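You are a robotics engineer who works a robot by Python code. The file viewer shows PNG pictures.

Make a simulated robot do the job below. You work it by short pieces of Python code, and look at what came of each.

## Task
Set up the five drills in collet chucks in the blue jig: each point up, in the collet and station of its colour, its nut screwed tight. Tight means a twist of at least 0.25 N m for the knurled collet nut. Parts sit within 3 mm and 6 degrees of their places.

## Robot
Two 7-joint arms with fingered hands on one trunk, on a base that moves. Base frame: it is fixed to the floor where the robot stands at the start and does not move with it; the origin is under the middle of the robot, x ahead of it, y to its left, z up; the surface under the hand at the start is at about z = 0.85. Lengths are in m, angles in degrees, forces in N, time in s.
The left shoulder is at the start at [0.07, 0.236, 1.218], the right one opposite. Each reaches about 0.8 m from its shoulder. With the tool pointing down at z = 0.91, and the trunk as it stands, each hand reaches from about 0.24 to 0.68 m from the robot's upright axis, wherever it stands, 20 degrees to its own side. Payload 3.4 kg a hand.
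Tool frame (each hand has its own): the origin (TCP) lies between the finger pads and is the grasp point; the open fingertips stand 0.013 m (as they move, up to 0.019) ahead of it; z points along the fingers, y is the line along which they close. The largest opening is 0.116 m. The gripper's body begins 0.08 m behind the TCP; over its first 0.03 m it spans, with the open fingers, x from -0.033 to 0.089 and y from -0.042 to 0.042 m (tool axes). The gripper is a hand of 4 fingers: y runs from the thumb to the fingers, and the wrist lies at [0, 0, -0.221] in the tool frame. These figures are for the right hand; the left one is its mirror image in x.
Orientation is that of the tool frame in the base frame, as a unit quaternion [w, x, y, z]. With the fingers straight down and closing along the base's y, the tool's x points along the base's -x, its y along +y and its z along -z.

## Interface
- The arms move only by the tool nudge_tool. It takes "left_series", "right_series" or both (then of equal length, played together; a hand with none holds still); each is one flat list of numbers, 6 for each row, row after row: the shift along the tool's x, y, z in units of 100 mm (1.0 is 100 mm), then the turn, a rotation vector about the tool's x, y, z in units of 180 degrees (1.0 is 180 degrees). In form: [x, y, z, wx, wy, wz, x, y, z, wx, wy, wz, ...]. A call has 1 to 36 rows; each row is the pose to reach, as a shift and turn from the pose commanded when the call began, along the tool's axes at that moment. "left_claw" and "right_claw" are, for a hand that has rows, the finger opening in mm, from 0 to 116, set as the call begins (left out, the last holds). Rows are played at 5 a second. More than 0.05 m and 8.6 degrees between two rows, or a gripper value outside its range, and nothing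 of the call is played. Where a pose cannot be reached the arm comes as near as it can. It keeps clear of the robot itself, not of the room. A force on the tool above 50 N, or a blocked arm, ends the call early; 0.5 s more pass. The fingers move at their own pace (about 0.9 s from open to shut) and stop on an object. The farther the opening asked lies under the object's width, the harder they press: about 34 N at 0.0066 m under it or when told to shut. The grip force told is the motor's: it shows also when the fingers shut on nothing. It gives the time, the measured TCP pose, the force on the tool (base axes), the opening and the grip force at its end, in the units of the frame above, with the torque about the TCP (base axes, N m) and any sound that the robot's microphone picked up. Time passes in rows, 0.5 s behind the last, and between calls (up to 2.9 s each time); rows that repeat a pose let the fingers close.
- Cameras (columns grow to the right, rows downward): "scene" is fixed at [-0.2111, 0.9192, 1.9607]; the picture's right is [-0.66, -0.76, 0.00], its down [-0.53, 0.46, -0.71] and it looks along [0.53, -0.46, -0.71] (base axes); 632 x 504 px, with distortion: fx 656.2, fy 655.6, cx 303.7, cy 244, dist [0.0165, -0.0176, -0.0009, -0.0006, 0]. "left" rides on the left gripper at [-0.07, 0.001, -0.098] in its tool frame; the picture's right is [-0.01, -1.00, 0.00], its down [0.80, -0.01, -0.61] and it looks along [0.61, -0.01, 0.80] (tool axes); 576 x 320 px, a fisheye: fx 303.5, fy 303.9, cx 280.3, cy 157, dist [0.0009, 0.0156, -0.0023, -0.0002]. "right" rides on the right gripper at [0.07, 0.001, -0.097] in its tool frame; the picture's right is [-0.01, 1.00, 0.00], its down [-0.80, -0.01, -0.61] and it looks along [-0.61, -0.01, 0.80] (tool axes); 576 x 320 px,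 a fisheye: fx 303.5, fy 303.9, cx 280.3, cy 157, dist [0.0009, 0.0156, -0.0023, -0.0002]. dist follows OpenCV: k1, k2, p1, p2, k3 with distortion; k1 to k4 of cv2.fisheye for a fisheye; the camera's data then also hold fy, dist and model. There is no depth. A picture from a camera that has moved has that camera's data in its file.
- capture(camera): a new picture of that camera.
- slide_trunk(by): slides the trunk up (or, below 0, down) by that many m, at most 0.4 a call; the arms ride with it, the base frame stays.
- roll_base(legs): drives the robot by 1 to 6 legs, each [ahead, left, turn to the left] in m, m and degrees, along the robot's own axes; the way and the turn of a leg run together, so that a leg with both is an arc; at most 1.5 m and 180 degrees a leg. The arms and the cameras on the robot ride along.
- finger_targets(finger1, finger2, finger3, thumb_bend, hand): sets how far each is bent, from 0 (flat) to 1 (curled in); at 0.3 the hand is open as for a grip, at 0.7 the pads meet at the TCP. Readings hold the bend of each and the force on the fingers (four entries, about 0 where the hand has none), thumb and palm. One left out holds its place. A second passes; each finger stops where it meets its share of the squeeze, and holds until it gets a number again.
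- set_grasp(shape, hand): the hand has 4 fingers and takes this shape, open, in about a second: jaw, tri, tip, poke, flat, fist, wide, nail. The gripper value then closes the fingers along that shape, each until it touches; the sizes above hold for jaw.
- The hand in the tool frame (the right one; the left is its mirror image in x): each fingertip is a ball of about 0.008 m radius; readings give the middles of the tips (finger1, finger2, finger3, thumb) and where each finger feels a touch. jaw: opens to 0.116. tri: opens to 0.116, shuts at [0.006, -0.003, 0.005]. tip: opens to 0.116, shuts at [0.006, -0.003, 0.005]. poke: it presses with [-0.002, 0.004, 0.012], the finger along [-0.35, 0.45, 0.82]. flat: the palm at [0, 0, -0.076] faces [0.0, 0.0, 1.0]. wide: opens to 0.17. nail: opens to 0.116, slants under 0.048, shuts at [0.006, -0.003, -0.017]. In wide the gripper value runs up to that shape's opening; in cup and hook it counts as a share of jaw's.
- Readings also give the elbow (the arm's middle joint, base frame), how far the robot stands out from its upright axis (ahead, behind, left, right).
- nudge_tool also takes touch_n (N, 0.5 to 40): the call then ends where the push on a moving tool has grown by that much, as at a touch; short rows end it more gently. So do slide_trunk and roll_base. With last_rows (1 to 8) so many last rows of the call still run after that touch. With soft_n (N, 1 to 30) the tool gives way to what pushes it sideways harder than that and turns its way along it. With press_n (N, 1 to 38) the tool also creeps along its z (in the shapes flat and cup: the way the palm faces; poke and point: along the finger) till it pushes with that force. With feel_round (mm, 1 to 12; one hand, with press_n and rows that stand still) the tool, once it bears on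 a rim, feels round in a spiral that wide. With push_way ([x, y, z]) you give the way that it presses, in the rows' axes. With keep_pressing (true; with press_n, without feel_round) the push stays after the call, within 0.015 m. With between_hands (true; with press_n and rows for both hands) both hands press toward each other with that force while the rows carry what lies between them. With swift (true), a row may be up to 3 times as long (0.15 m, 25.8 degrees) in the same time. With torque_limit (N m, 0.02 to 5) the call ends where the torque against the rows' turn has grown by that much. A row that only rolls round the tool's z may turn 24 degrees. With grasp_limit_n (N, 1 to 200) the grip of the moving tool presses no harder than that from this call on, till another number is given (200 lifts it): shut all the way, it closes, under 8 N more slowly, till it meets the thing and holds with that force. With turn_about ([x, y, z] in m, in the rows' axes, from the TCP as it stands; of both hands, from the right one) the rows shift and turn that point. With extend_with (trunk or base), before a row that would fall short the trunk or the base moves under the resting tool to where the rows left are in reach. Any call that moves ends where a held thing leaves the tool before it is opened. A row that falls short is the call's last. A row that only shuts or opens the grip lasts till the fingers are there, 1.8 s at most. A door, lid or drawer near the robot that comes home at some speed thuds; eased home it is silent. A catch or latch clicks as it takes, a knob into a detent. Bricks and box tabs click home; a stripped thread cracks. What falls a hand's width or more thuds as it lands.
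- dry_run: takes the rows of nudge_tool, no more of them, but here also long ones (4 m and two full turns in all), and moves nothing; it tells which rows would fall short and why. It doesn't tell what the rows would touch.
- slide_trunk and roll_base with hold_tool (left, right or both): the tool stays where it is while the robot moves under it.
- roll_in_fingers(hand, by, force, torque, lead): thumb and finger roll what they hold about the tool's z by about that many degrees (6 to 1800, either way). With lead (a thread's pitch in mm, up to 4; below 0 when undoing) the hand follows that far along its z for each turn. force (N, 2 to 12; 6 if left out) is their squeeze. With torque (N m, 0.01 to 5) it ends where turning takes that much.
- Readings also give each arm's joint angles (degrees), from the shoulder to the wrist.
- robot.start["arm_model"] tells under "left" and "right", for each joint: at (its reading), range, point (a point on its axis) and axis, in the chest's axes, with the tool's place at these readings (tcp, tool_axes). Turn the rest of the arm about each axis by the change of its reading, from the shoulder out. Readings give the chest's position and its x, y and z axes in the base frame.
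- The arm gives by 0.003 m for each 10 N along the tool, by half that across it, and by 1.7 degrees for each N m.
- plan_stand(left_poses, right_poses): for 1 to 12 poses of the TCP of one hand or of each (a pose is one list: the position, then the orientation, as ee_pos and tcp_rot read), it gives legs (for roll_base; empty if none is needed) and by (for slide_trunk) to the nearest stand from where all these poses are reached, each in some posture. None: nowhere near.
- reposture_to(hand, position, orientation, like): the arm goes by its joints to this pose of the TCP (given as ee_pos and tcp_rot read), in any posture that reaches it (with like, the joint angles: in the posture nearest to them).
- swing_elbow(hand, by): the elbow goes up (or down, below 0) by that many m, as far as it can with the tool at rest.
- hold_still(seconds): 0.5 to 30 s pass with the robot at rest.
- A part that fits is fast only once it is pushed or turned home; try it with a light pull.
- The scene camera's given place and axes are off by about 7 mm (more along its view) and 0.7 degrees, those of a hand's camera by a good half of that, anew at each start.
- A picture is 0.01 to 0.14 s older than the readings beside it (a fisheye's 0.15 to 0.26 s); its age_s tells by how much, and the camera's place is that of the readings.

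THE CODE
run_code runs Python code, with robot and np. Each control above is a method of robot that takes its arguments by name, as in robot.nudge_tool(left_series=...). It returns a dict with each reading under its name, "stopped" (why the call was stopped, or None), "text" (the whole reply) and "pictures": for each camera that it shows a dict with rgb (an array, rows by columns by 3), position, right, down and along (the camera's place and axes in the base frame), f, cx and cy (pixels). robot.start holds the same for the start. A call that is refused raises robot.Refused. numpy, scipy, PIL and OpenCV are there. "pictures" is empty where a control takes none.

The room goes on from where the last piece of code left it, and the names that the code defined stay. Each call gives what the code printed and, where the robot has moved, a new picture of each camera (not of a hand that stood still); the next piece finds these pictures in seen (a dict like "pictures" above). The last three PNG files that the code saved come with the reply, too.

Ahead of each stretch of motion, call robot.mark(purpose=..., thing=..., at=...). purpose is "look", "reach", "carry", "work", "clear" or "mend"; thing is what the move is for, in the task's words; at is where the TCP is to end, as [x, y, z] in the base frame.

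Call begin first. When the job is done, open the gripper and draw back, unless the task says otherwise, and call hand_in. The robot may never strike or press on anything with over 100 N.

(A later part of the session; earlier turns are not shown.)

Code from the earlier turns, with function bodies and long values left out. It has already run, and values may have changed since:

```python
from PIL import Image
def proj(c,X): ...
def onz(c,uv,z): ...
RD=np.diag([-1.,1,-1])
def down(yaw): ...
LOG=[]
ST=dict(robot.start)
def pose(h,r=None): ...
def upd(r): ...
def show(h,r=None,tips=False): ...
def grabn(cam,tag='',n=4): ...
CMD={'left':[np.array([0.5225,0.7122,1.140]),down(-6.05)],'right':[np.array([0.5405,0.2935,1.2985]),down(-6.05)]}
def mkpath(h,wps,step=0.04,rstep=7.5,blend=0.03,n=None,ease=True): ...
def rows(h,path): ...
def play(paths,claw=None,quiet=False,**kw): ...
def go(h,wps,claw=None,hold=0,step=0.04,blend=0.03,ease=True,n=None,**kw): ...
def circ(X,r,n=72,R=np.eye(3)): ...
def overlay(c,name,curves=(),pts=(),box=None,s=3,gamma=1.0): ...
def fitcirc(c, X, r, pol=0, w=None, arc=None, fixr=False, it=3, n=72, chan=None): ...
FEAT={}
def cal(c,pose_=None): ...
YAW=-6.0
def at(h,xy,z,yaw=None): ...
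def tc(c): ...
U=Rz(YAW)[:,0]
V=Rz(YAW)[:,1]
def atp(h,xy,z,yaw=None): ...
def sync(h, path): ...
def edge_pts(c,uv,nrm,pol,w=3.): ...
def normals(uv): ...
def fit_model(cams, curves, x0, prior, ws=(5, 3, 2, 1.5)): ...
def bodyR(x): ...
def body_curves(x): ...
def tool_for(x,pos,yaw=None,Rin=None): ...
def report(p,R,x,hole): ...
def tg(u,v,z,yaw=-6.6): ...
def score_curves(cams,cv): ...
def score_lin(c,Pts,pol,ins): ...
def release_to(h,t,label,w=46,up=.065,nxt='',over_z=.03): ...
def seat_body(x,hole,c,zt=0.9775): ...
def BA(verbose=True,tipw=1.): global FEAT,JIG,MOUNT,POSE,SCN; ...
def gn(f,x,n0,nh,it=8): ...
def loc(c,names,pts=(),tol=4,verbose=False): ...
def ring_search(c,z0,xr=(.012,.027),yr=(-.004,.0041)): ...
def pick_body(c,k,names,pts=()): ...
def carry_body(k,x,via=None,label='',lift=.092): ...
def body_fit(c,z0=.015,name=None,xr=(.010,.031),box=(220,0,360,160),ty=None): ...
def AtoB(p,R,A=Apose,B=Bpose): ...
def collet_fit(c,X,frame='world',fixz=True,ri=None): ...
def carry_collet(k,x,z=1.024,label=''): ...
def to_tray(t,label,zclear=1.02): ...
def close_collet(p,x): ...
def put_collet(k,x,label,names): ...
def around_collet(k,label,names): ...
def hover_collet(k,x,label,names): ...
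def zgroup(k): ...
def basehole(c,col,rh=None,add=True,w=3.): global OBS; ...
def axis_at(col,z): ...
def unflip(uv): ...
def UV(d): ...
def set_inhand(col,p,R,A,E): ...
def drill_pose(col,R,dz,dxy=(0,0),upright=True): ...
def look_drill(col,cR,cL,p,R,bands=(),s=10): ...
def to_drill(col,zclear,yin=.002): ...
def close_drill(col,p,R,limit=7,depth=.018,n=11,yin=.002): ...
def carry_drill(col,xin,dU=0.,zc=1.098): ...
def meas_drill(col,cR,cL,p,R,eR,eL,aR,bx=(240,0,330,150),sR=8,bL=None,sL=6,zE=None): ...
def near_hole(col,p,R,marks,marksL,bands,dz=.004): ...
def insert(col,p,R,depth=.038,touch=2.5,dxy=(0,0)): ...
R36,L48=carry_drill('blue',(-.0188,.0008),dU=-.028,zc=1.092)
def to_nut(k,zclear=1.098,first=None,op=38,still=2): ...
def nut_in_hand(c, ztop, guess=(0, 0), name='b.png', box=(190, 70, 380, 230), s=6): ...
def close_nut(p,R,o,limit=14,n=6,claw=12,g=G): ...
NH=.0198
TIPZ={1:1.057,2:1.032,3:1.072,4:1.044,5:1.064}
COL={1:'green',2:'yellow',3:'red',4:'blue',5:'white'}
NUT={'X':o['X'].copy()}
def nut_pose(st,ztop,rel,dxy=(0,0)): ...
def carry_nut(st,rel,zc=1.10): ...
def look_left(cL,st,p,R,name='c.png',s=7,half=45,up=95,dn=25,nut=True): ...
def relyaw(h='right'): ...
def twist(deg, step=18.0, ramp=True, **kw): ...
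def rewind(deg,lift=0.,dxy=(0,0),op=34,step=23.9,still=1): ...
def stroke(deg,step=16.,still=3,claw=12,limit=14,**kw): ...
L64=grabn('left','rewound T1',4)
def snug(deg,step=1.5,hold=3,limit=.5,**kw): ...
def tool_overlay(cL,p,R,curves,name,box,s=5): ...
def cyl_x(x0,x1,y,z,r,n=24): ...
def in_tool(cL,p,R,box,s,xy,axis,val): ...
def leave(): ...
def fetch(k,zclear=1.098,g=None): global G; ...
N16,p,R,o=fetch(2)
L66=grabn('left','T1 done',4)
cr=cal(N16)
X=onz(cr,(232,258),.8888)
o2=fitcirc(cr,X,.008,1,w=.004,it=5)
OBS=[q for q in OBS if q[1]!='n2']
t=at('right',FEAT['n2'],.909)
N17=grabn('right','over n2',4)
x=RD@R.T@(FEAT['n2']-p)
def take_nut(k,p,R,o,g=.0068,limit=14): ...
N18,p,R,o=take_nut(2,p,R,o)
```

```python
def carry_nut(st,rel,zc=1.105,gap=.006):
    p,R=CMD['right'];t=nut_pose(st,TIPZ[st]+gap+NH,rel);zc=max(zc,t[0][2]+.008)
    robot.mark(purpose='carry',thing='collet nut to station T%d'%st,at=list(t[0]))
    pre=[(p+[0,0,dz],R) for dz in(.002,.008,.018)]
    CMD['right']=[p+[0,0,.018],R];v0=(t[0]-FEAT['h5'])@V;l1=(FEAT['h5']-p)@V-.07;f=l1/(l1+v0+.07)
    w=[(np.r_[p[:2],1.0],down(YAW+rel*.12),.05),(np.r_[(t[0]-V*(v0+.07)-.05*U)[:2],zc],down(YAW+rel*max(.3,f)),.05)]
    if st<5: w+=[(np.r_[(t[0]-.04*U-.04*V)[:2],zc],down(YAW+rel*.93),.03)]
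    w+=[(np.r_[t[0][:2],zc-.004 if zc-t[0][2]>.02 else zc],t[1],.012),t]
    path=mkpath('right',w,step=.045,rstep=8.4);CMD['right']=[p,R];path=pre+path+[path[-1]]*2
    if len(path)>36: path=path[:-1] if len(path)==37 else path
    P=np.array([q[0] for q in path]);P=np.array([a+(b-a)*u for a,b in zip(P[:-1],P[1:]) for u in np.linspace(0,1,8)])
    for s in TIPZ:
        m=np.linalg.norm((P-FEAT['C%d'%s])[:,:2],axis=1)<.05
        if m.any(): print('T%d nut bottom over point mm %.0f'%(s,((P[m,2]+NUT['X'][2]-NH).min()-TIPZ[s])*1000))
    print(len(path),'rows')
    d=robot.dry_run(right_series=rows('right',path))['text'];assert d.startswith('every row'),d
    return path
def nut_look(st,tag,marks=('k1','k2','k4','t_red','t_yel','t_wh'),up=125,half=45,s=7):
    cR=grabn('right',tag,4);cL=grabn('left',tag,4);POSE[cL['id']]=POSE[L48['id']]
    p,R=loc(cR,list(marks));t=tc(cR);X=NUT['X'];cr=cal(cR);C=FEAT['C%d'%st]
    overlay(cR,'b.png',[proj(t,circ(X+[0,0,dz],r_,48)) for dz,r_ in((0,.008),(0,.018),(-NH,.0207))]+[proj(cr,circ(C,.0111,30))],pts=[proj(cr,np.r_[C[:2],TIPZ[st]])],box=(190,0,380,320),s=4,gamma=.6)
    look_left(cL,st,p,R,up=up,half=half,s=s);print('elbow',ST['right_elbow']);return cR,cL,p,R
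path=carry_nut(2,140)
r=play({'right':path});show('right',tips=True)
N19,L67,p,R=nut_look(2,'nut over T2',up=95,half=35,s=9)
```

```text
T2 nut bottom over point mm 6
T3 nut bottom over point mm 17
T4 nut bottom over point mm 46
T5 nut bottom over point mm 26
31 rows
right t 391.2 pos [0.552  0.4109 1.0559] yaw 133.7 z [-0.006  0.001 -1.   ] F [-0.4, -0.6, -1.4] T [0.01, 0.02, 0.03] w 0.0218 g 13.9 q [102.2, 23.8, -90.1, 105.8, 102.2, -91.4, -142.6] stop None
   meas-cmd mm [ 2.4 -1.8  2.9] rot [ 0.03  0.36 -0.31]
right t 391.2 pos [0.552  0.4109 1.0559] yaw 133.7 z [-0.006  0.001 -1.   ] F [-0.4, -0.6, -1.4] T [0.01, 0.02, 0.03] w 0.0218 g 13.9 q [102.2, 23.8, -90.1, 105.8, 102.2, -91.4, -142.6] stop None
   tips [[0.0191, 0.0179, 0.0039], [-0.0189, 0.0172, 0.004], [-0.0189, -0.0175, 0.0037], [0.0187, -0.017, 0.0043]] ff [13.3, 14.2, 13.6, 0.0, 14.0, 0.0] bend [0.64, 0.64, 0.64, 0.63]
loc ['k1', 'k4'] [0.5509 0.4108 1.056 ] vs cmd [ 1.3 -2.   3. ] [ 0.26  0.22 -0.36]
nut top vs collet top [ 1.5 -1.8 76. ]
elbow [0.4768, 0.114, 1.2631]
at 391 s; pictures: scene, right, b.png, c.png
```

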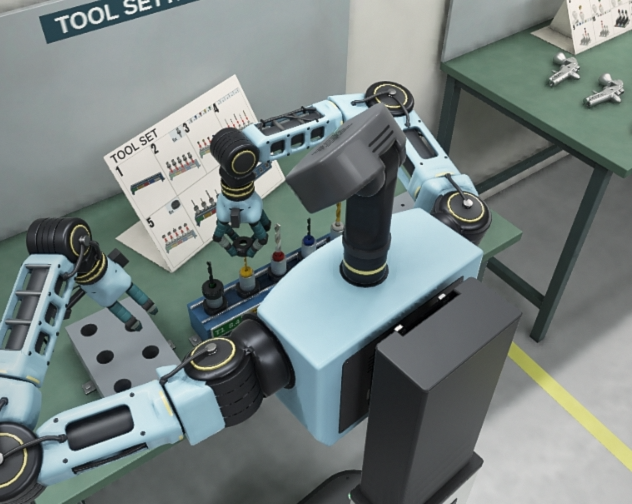

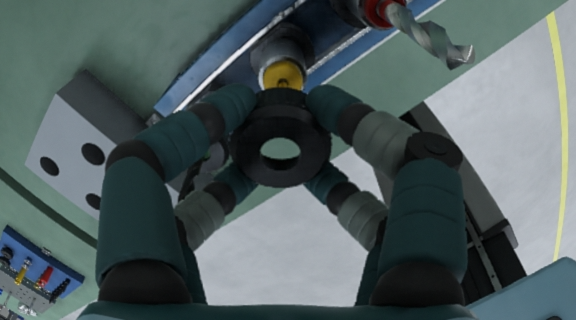

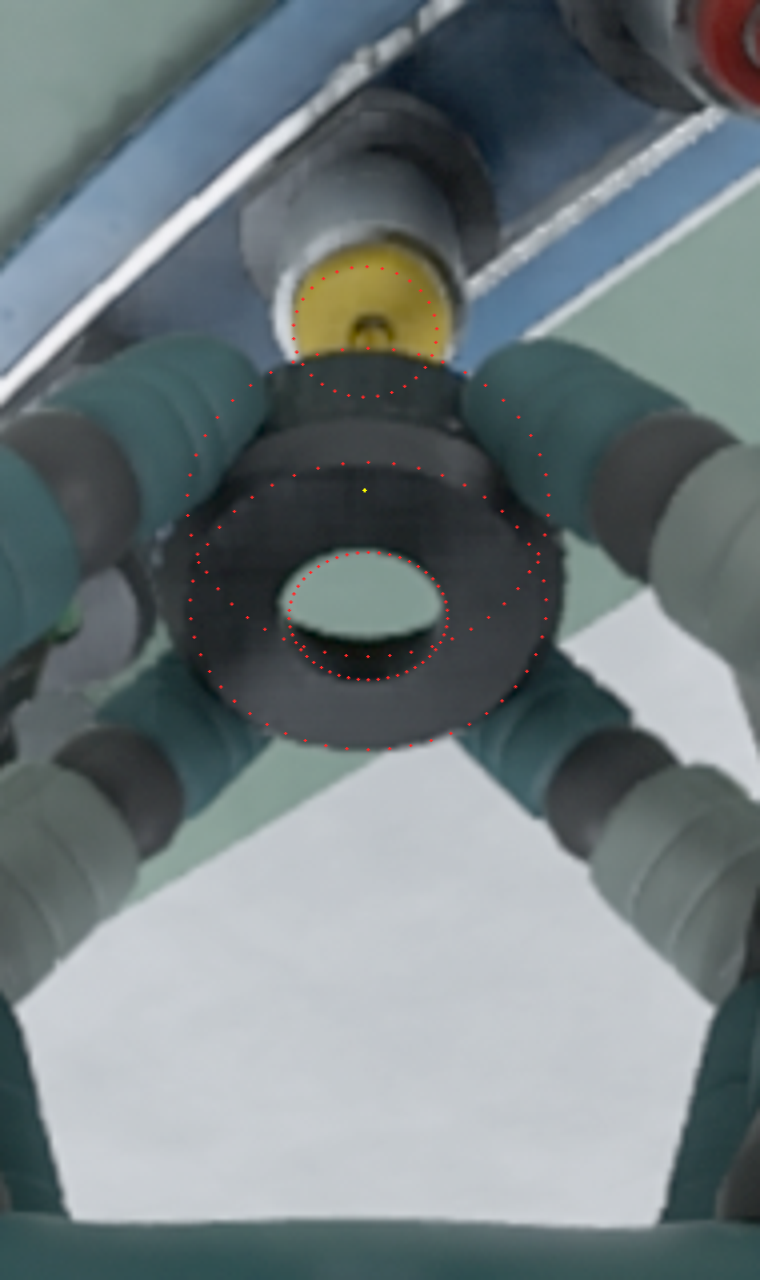

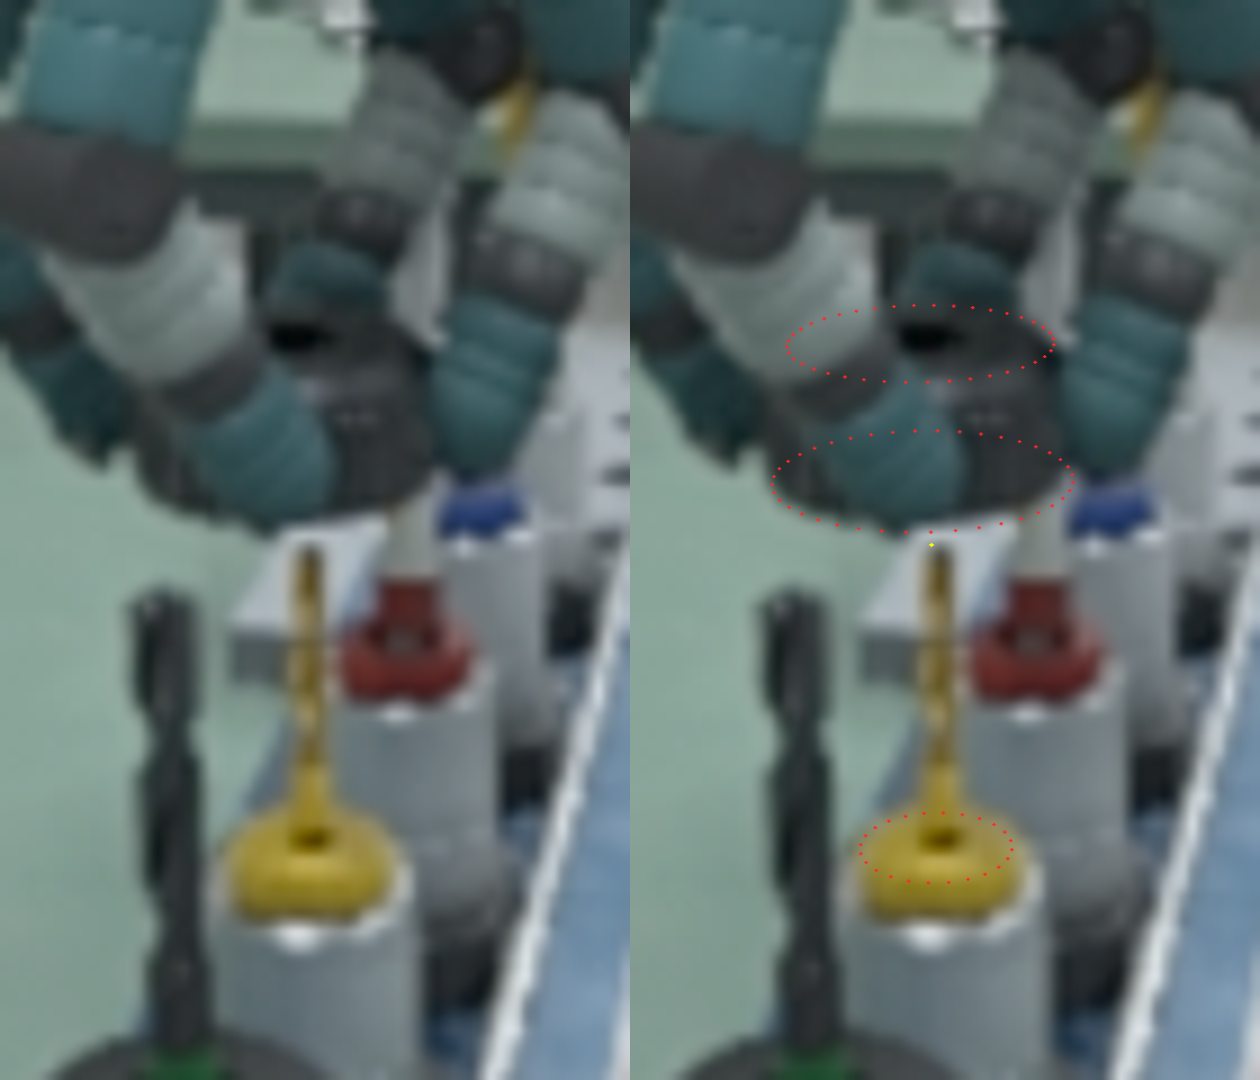

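```python
NUT['X'][1]-=.0005
def lower_nut(st,p,R,rel,dxy=(0,0),step=.018):
    CMD['right']=[p.copy(),R.copy()];t=nut_pose(st,.9848+.004+NH,rel,dxy)
    robot.mark(purpose='carry',thing='collet nut down over the %s drill'%COL[st],at=list(t[0]-[0,0,.014]))
    r=go('right',[(np.r_[t[0][:2],p[2]-.006],t[1],.003),t],step=step,hold=1);assert not r['stopped']
lower_nut(2,p,R,140,(-.0004,0))
N20,L68,p,R=nut_look(2,'nut low T2',up=95,half=35,s=9)
```

```text
right t 393.1 pos [0.5495 0.4135 1.0041] yaw 134.1 z [ 0.004  0.    -1.   ] F [0.1, 0.6, -1.1] T [0.02, 0.01, 0.0] w 0.0219 g 13.7 q [98.2, 23.4, -94.9, 107.8, 96.4, -86.1, -141.4] stop None
   meas-cmd mm [0.7 1.1 0.3] rot [ 0.02 -0.26  0.1 ]
loc ['k1', 'k4'] [0.549  0.4138 1.0043] vs cmd [0.2 1.4 0.5] [ 0.04 -0.15  0.18]
nut top vs collet top [-0.4  1.4 24.3]
elbow [0.4777, 0.1177, 1.2419]
at 393 s; pictures: scene, right, b.png, c.png
```

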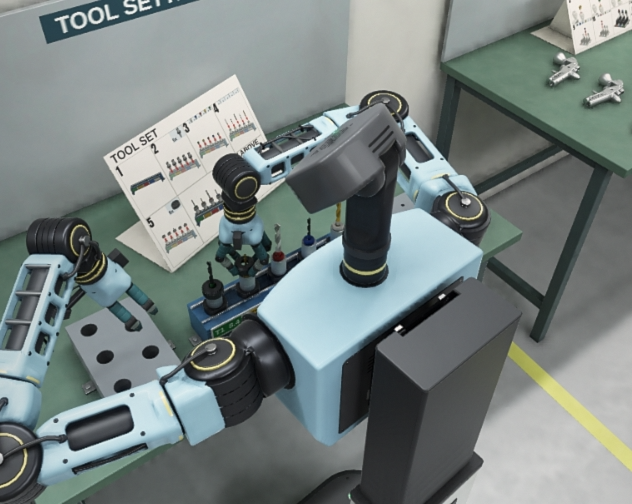

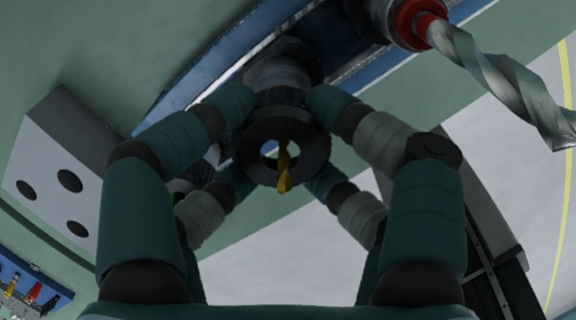

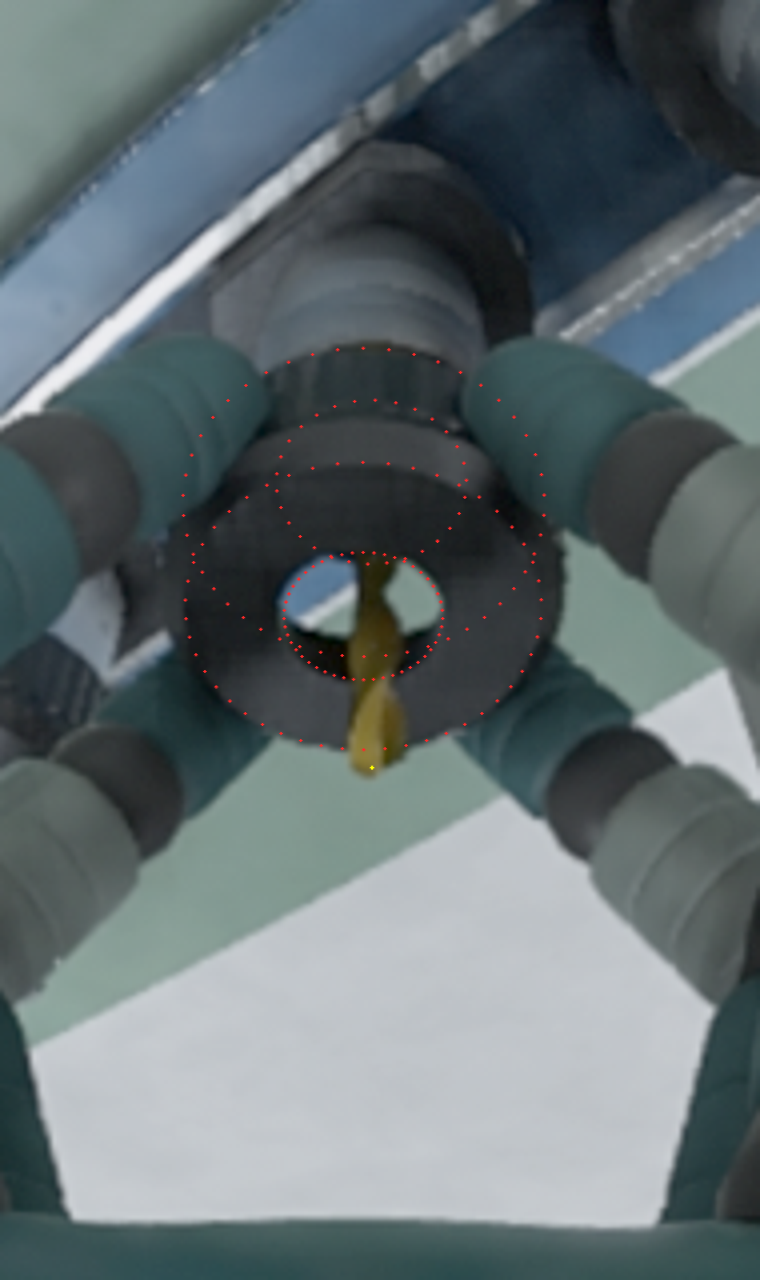

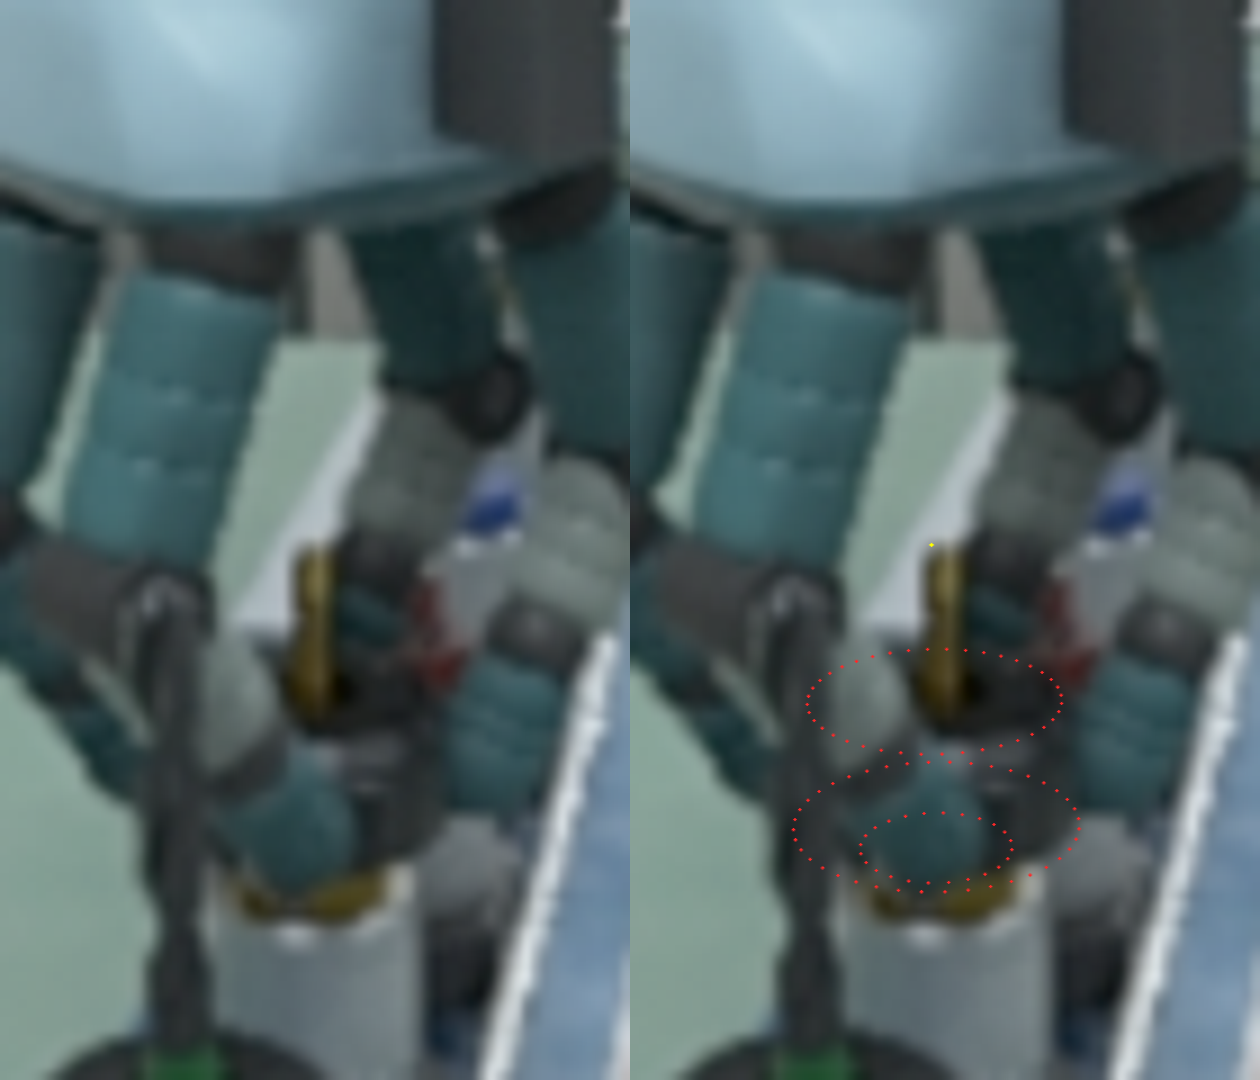

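```python
def seat_nut(st,p,R,d,zt=.9895):
    CMD['right']=[p.copy(),R.copy()];q=p+d[0]*U+d[1]*V;ze=zt-NUT['X'][2]
    robot.mark(purpose='carry',thing='collet nut onto the thread of T%d'%st,at=[float(q[0]),float(q[1]),float(ze+.003)])
    zs=np.r_[p[2]-.002,np.linspace(p[2]-.005,ze,5)];path=[(np.r_[q[:2],z],R) for z in zs]
    r=play({'right':path},touch_n=3.)
    if r['stopped']: sync('right',[(p,R)]+path)
    return r
r=seat_nut(2,p,R,(0.,-.0015))
N21,L69,p,R=nut_look(2,'nut on T2',up=95,half=35,s=9)
```

```text
right t 395.1 pos [0.5498 0.4124 0.9887] yaw 134.2 z [ 0.004  0.    -1.   ] F [0.6, 1.4, -0.5] T [0.06, 0.01, -0.01] w 0.0222 g 14.4 q [96.5, 23.9, -96.0, 108.3, 94.3, -84.8, -141.4] stop stopped in row 6 (right hand): the force on the tool changed by as much as was asked; the commanded pose now lies on the row's line, as far along as the tool got
   meas-cmd mm [0.9 0.1 4. ] rot [-0.02 -0.11  0.02]
loc ['k1', 'k4'] [0.5488 0.4117 0.9882] vs cmd [-0.1 -0.6 -0.5] [ 0.06 -0.05 -0.02]
nut top vs collet top [-0.4 -0.7  8.2]
elbow [0.4787, 0.1124, 1.2346]
at 395 s; pictures: scene, right, b.png, c.png
```

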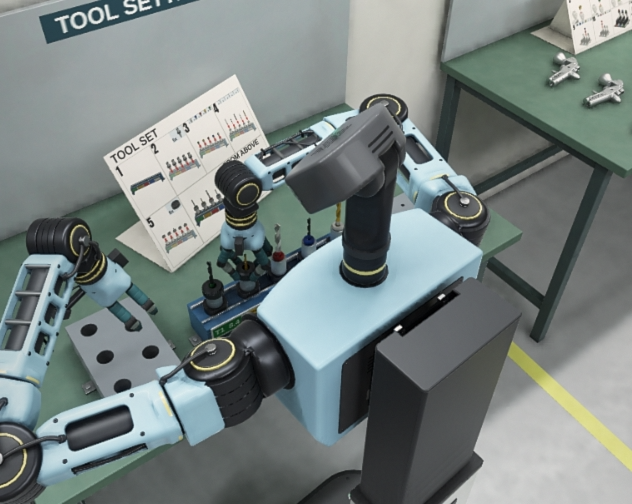

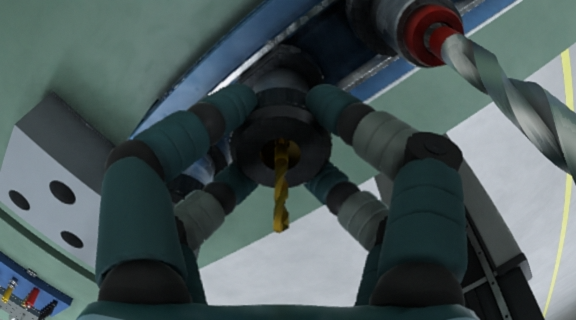

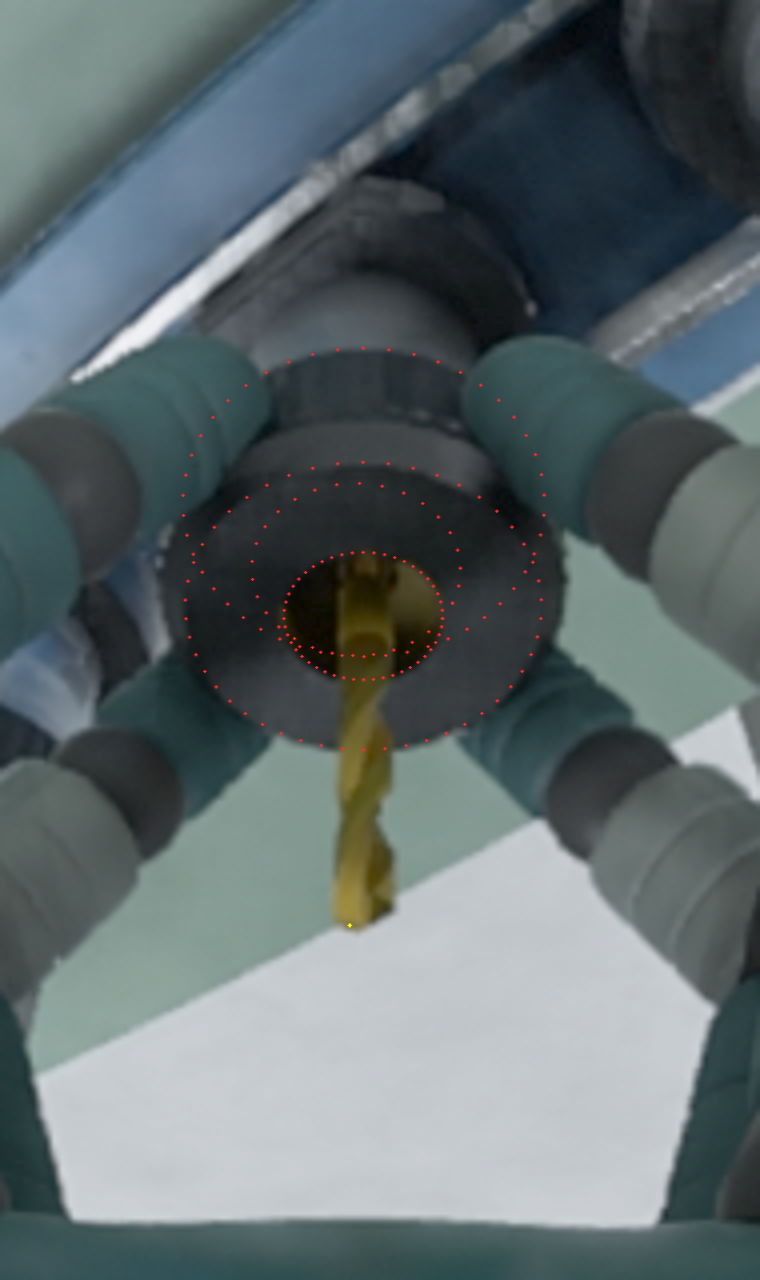

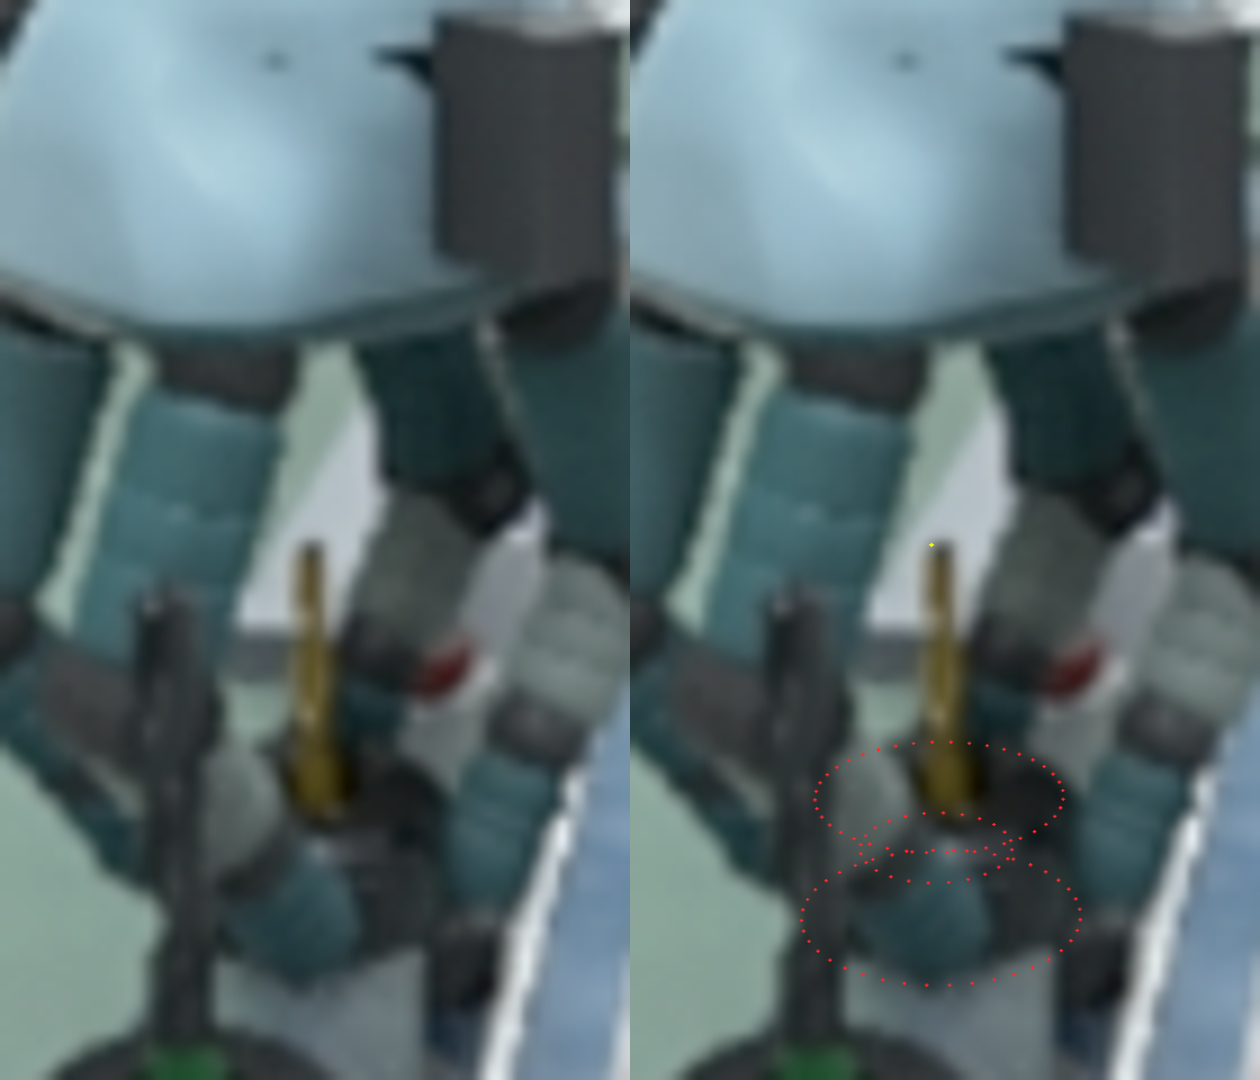

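```python
robot.mark(purpose='work',thing='collet nut of T2: screw it on',at=[float(x) for x in p])
r=twist(285,18,press_n=4,torque_limit=.2);print(ST['right_elbow'])
TOT=285 if not r['stopped'] else None
N22,L70,p,R=nut_look(2,'stroke 1 T2',marks=(),up=95,half=35,s=9)
```

```text
right t 399.2 pos [0.5493 0.4121 0.9861] yaw -151.0 z [ 0.001  0.004 -1.   ] F [-1.2, -0.1, 0.9] T [0.01, 0.01, 0.02] w 0.0224 g 14.1 q [92.2, 24.1, -92.0, 108.0, 91.4, -88.1, 143.6] stop None
   rel yaw 140.2 -> -145.0 ff [14.6, 15.2, 15.4, 0.0, 15.0, 0.1] TEXT: 
[0.4802, 0.1132, 1.214]
loc [] [0.5487 0.4111 0.9863] vs cmd [-0.1 -1.2 -2.4] [-0.03  0.12 75.02]
nut top vs collet top [-0.2 -0.9  6.3]
elbow [0.4802, 0.1132, 1.214]
at 399 s; pictures: scene, right, b.png, c.png
```

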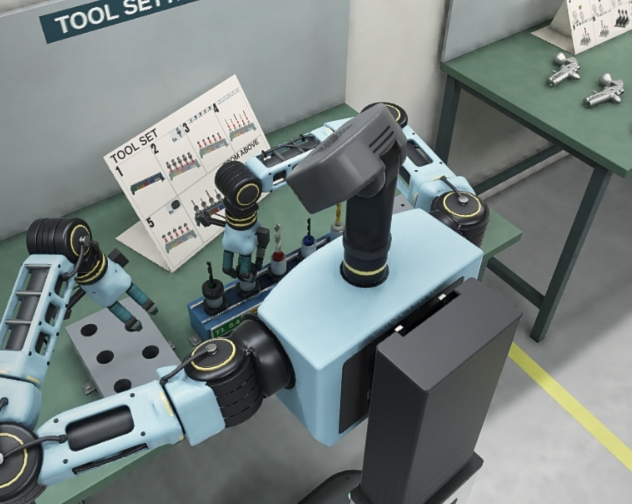

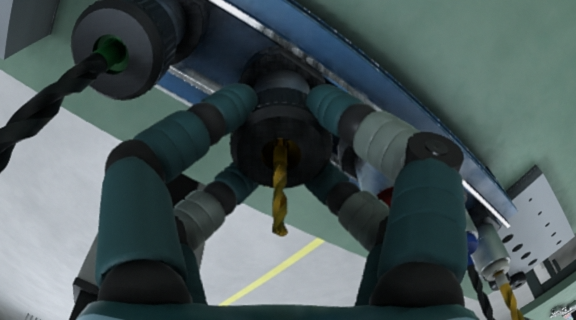

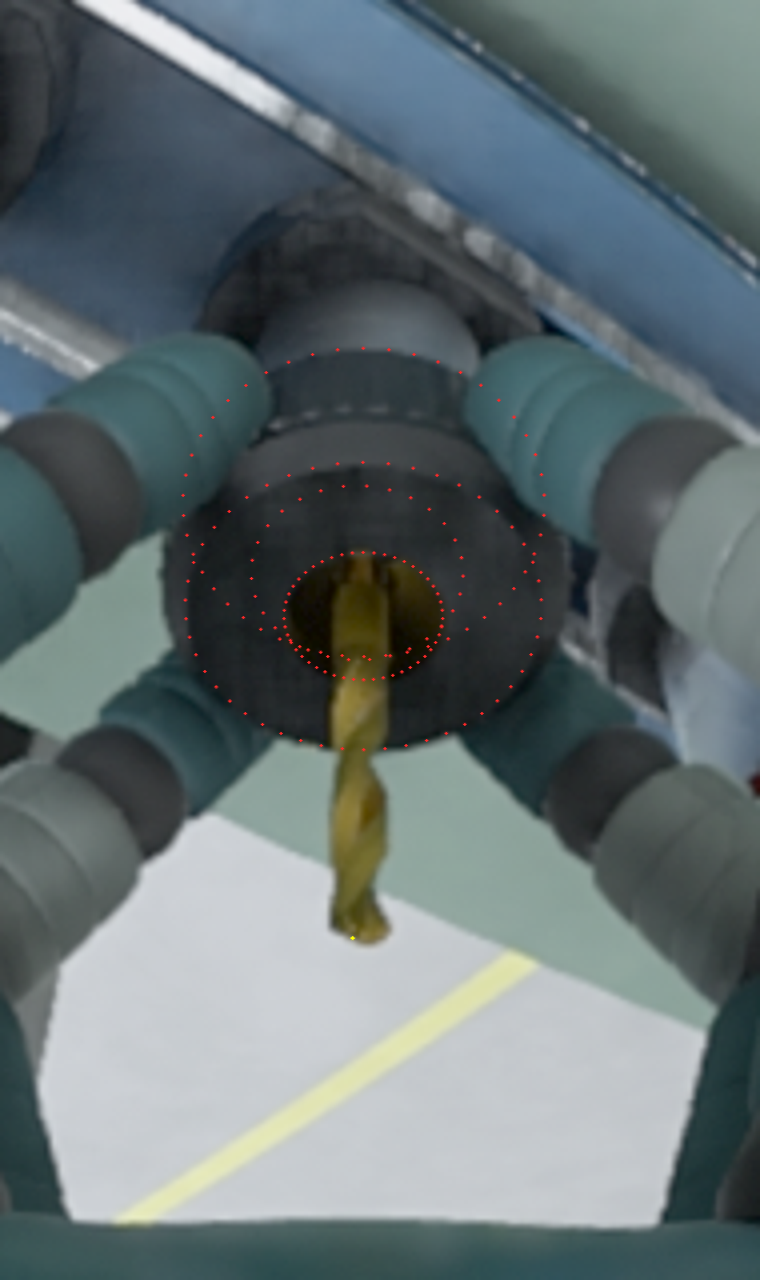

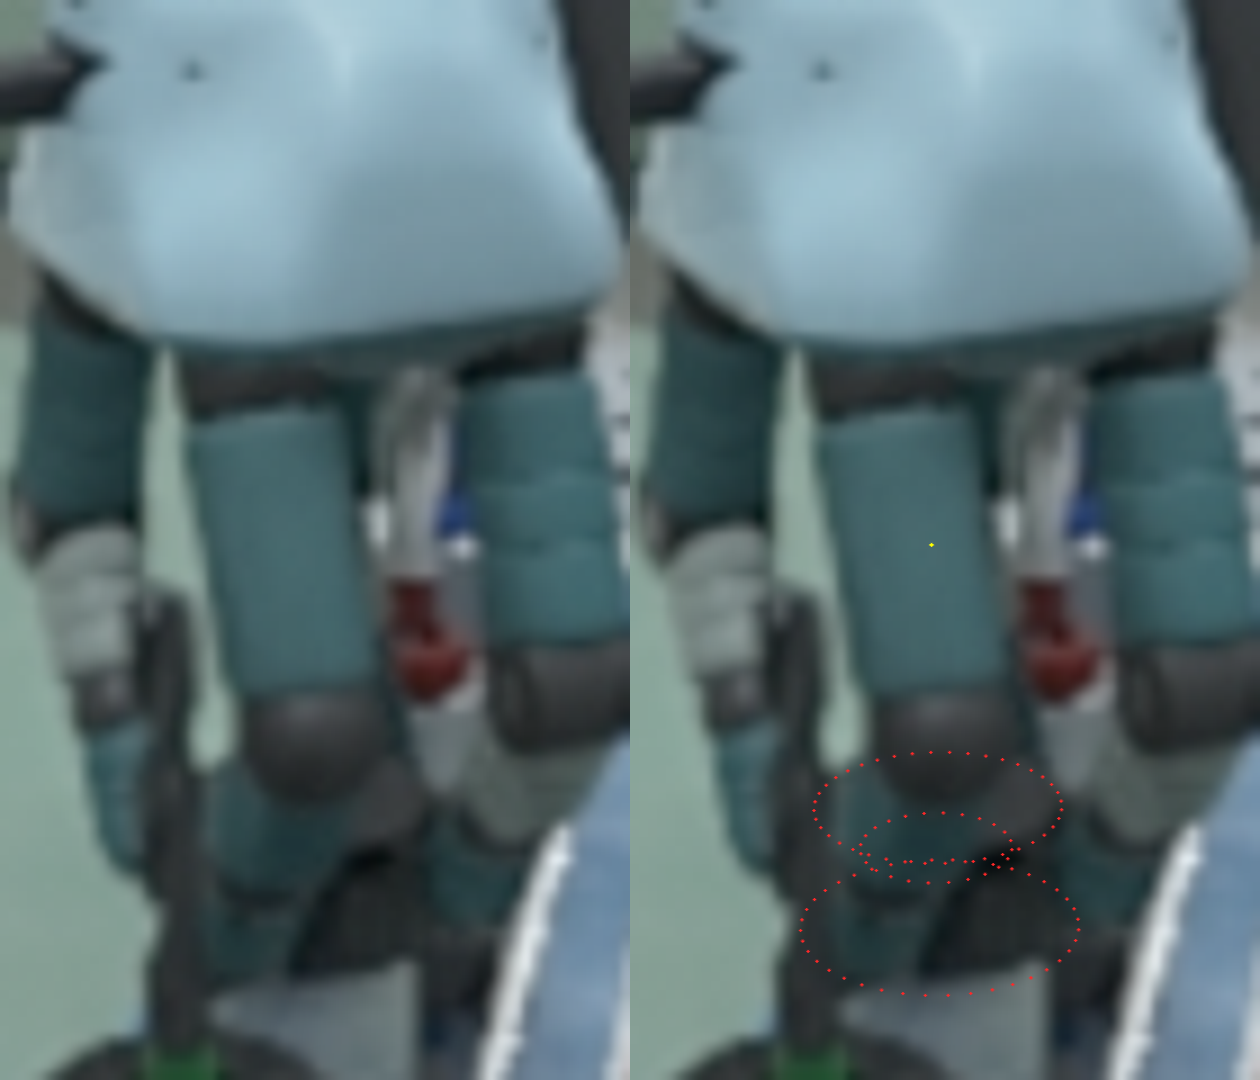

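```python
def cycle(st,deg,ztarget,step=18,limit=.2,press=3,back=None):
    z=pose('right')[0][2];lift=float(np.clip(ztarget-z+.001,.001,.005))
    rewind(back or deg,lift=lift,still=2);assert ST['right_elbow'][2]>1.16
    r=stroke(deg,step,still=3,press_n=press,torque_limit=limit);print('   elbow',ST['right_elbow']);return r
robot.mark(purpose='work',thing='collet nut of T2: screw it on',at=[float(x) for x in p])
for zt in(.9895,.9883):
    r=cycle(2,285,zt)
    if r['stopped'] or ST['right_elbow'][2]<1.15: break
    TOT+=285
print(TOT)
N23,L71,p,R=nut_look(2,'stroke 3 T2',marks=(),up=95,half=35,s=9)
```

```text
right t 402.7 pos [0.5504 0.412  0.9893] yaw 134.1 z [-0.002  0.001 -1.   ] F [-0.6, -0.7, 0.1] T [0.01, 0.01, -0.03] w 0.0329 g 0.0 q [90.2, 24.1, -89.9, 107.8, 90.2, -90.1, -141.4] stop None
   rel yaw 140.1 ff [0.0, 0.1, 0.1, 0.1, 0.0, 0.0] 
right t 408.6 pos [0.5502 0.4118 0.987 ] yaw -151.0 z [ 0.002  0.001 -1.   ] F [3.0, -0.5, 3.8] T [0.04, 0.0, 0.06] w 0.0211 g 14.3 q [79.4, 23.2, -79.7, 107.9, 82.4, -98.6, 143.3] stop None
   rel yaw 140.1 -> -145.0 ff [17.1, 12.8, 17.4, 0.1, 11.8, 0.0] TEXT: 
   elbow [0.4785, 0.1162, 1.1658]
right t 412.1 pos [0.5494 0.4112 0.988 ] yaw 134.2 z [-0.     0.004 -1.   ] F [0.4, -0.2, -0.1] T [-0.01, -0.03, -0.02] w 0.0361 g 0.0 q [85.9, 24.1, -85.6, 108.0, 87.2, -93.5, -141.6] stop None
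   rel yaw 140.2 ff [0.0, 0.0, 0.0, 0.1, 0.0, 0.0] 
right t 417.9 pos [0.5505 0.4116 0.9849] yaw -150.9 z [-0.001  0.004 -1.   ] F [1.7, 0.4, 3.7] T [0.04, -0.02, 0.04] w 0.0254 g 13.8 q [70.6, 21.2, -71.0, 107.8, 75.9, -106.0, 141.5] stop None
   rel yaw 140.2 -> -144.9 ff [10.8, 10.9, 11.1, 0.0, 10.3, 0.1] TEXT: 
   elbow [0.4717, 0.1231, 1.1328]
570
loc [] [0.5501 0.4102 0.9855] vs cmd [ 1.2 -2.2 -3.2] [ 0.09  0.14 74.81]
nut top vs collet top [ 1.3 -1.7  5.5]
elbow [0.4717, 0.1231, 1.1328]
at 418 s; pictures: scene, b.png, c.png
```

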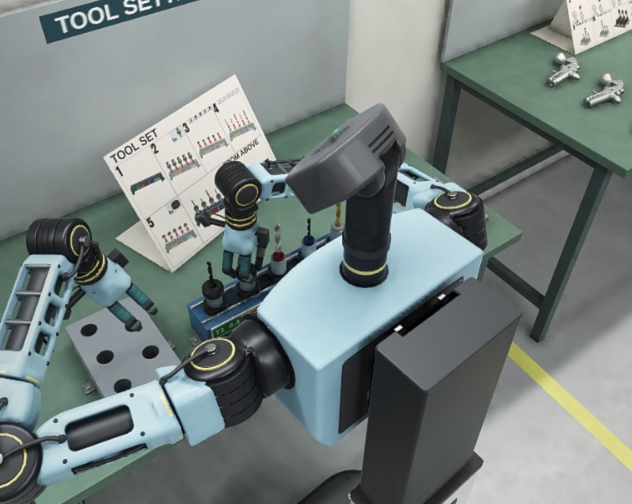

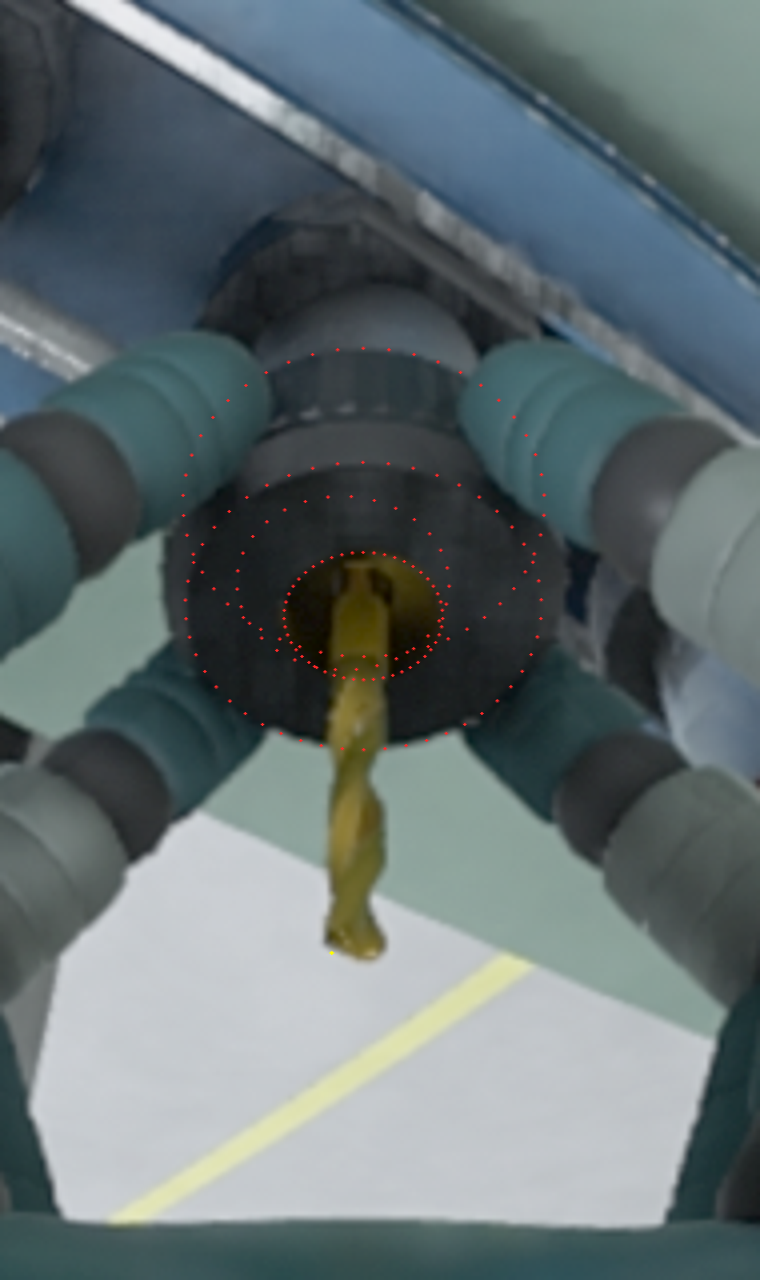

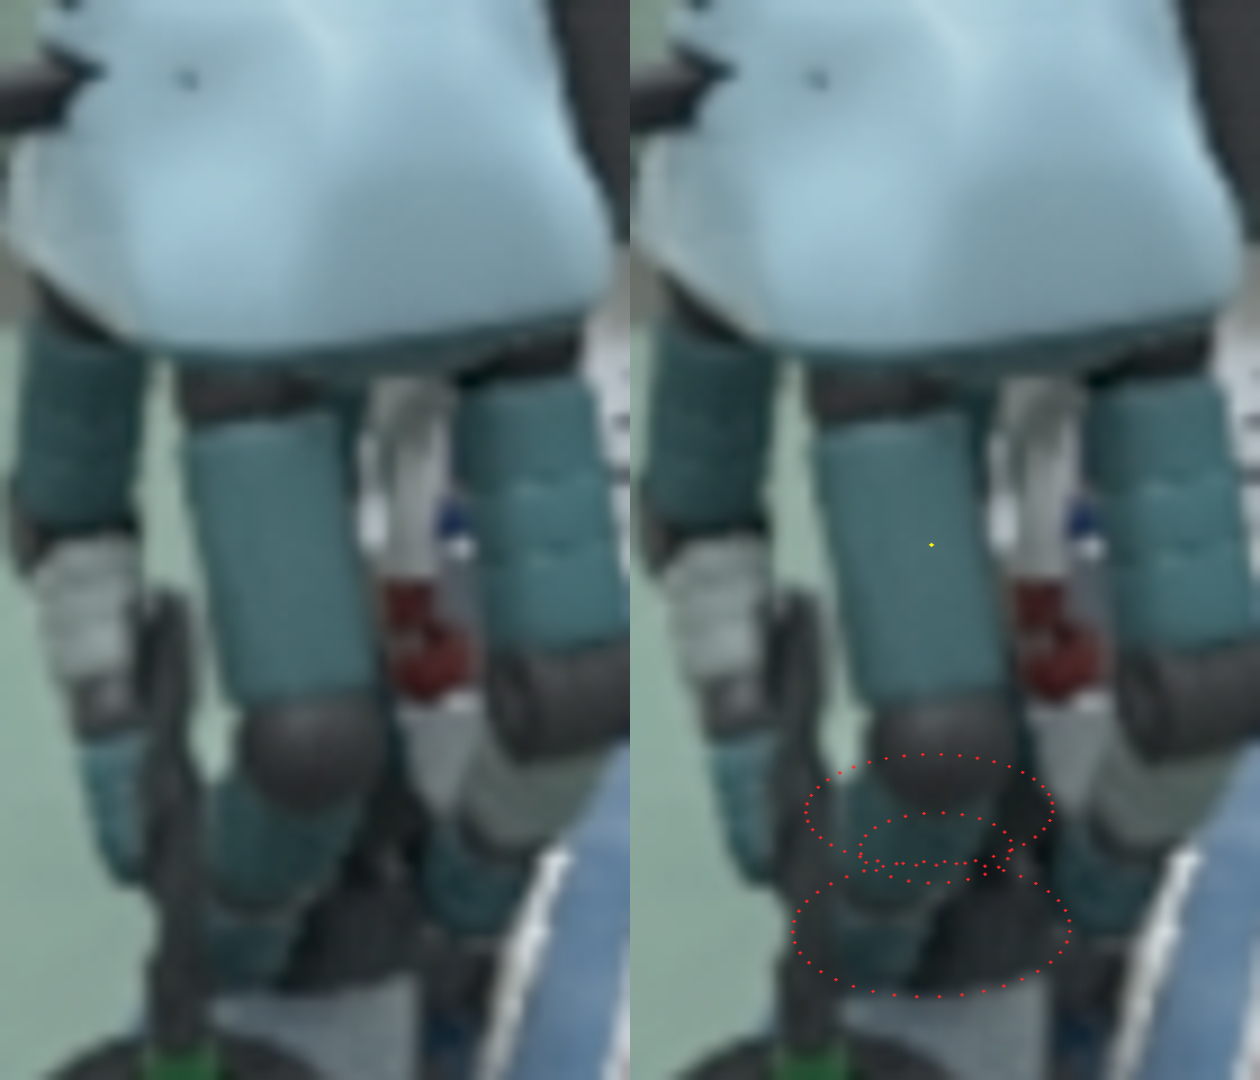

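```python
def last_stroke(fast,total,step=18,slow=8,limit=.2,press=3,still=3,claw=12,glim=14):
    a=[0]*still;x=0;s=step/2
    while x<total-1e-6:
        x=min(total,x+s);a.append(x);s=step if x+step<=fast else slow
    ser=[]
    for x in a: ser+=[0,0,0,0,0,float(x/180)]
    y0=relyaw();r=upd(robot.nudge_tool(right_series=ser,right_claw=claw,grasp_limit_n=glim,press_n=press,torque_limit=limit));show('right')
    print('   rel yaw %.1f -> %.1f'%(y0,relyaw()),'ff',ST['right_finger forces'],ST['right_elbow']);return r
rewind(295,lift=.003,still=2)
r=upd(robot.swing_elbow(hand='right',by=float(1.255-ST['right_elbow'][2])));show('right');print(ST['right_elbow'])
robot.mark(purpose='work',thing='collet nut of T2: screw it tight',at=[float(x) for x in pose('right')[0]])
r=last_stroke(190,305)
N24,L72,p,R=nut_look(2,'stroke 4 T2',marks=(),up=95,half=35,s=9)
```

```text
right t 421.6 pos [0.5508 0.4115 0.9874] yaw 144.4 z [ 0.002 -0.001 -1.   ] F [-0.4, -0.3, -0.6] T [-0.03, 0.02, 0.01] w 0.034 g 0.1 q [85.5, 23.7, -85.1, 107.6, 86.9, -94.2, -151.7] stop None
   rel yaw 150.4 ff [0.0, 0.0, 0.0, 0.0, 0.0, 0.1] 
right t 422.6 pos [0.5501 0.4123 0.9876] yaw 144.3 z [-0.001 -0.002 -1.   ] F [0.1, -0.4, -0.5] T [-0.03, 0.0, -0.01] w 0.034 g 0.0 q [102.0, 22.8, -101.5, 107.9, 98.4, -80.2, -152.1] stop None
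[0.4754, 0.1202, 1.2555]
right t 429.4 pos [0.5492 0.4124 0.9848] yaw -128.2 z [ 0.002  0.001 -1.   ] F [-0.9, -1.5, 2.3] T [0.02, -0.05, -0.02] w 0.0251 g 13.8 q [102.8, 22.6, -102.8, 107.9, 98.8, -79.0, 120.3] stop stopped in row 26 (right hand): the torque grew by the amount asked; the commanded pose is now the measured one
   rel yaw 150.3 -> -122.2 ff [10.8, 13.5, 12.4, 0.1, 13.6, 0.0] [0.4812, 0.1196, 1.2601]
loc [] [0.5487 0.4112 0.9847] vs cmd [-0.2 -1.1 -4. ] [-0.2   0.05 97.63]
nut top vs collet top [-0.2 -0.7  4.7]
elbow [0.4812, 0.1196, 1.2601]
at 429 s; pictures: scene, right, b.png, c.png
```

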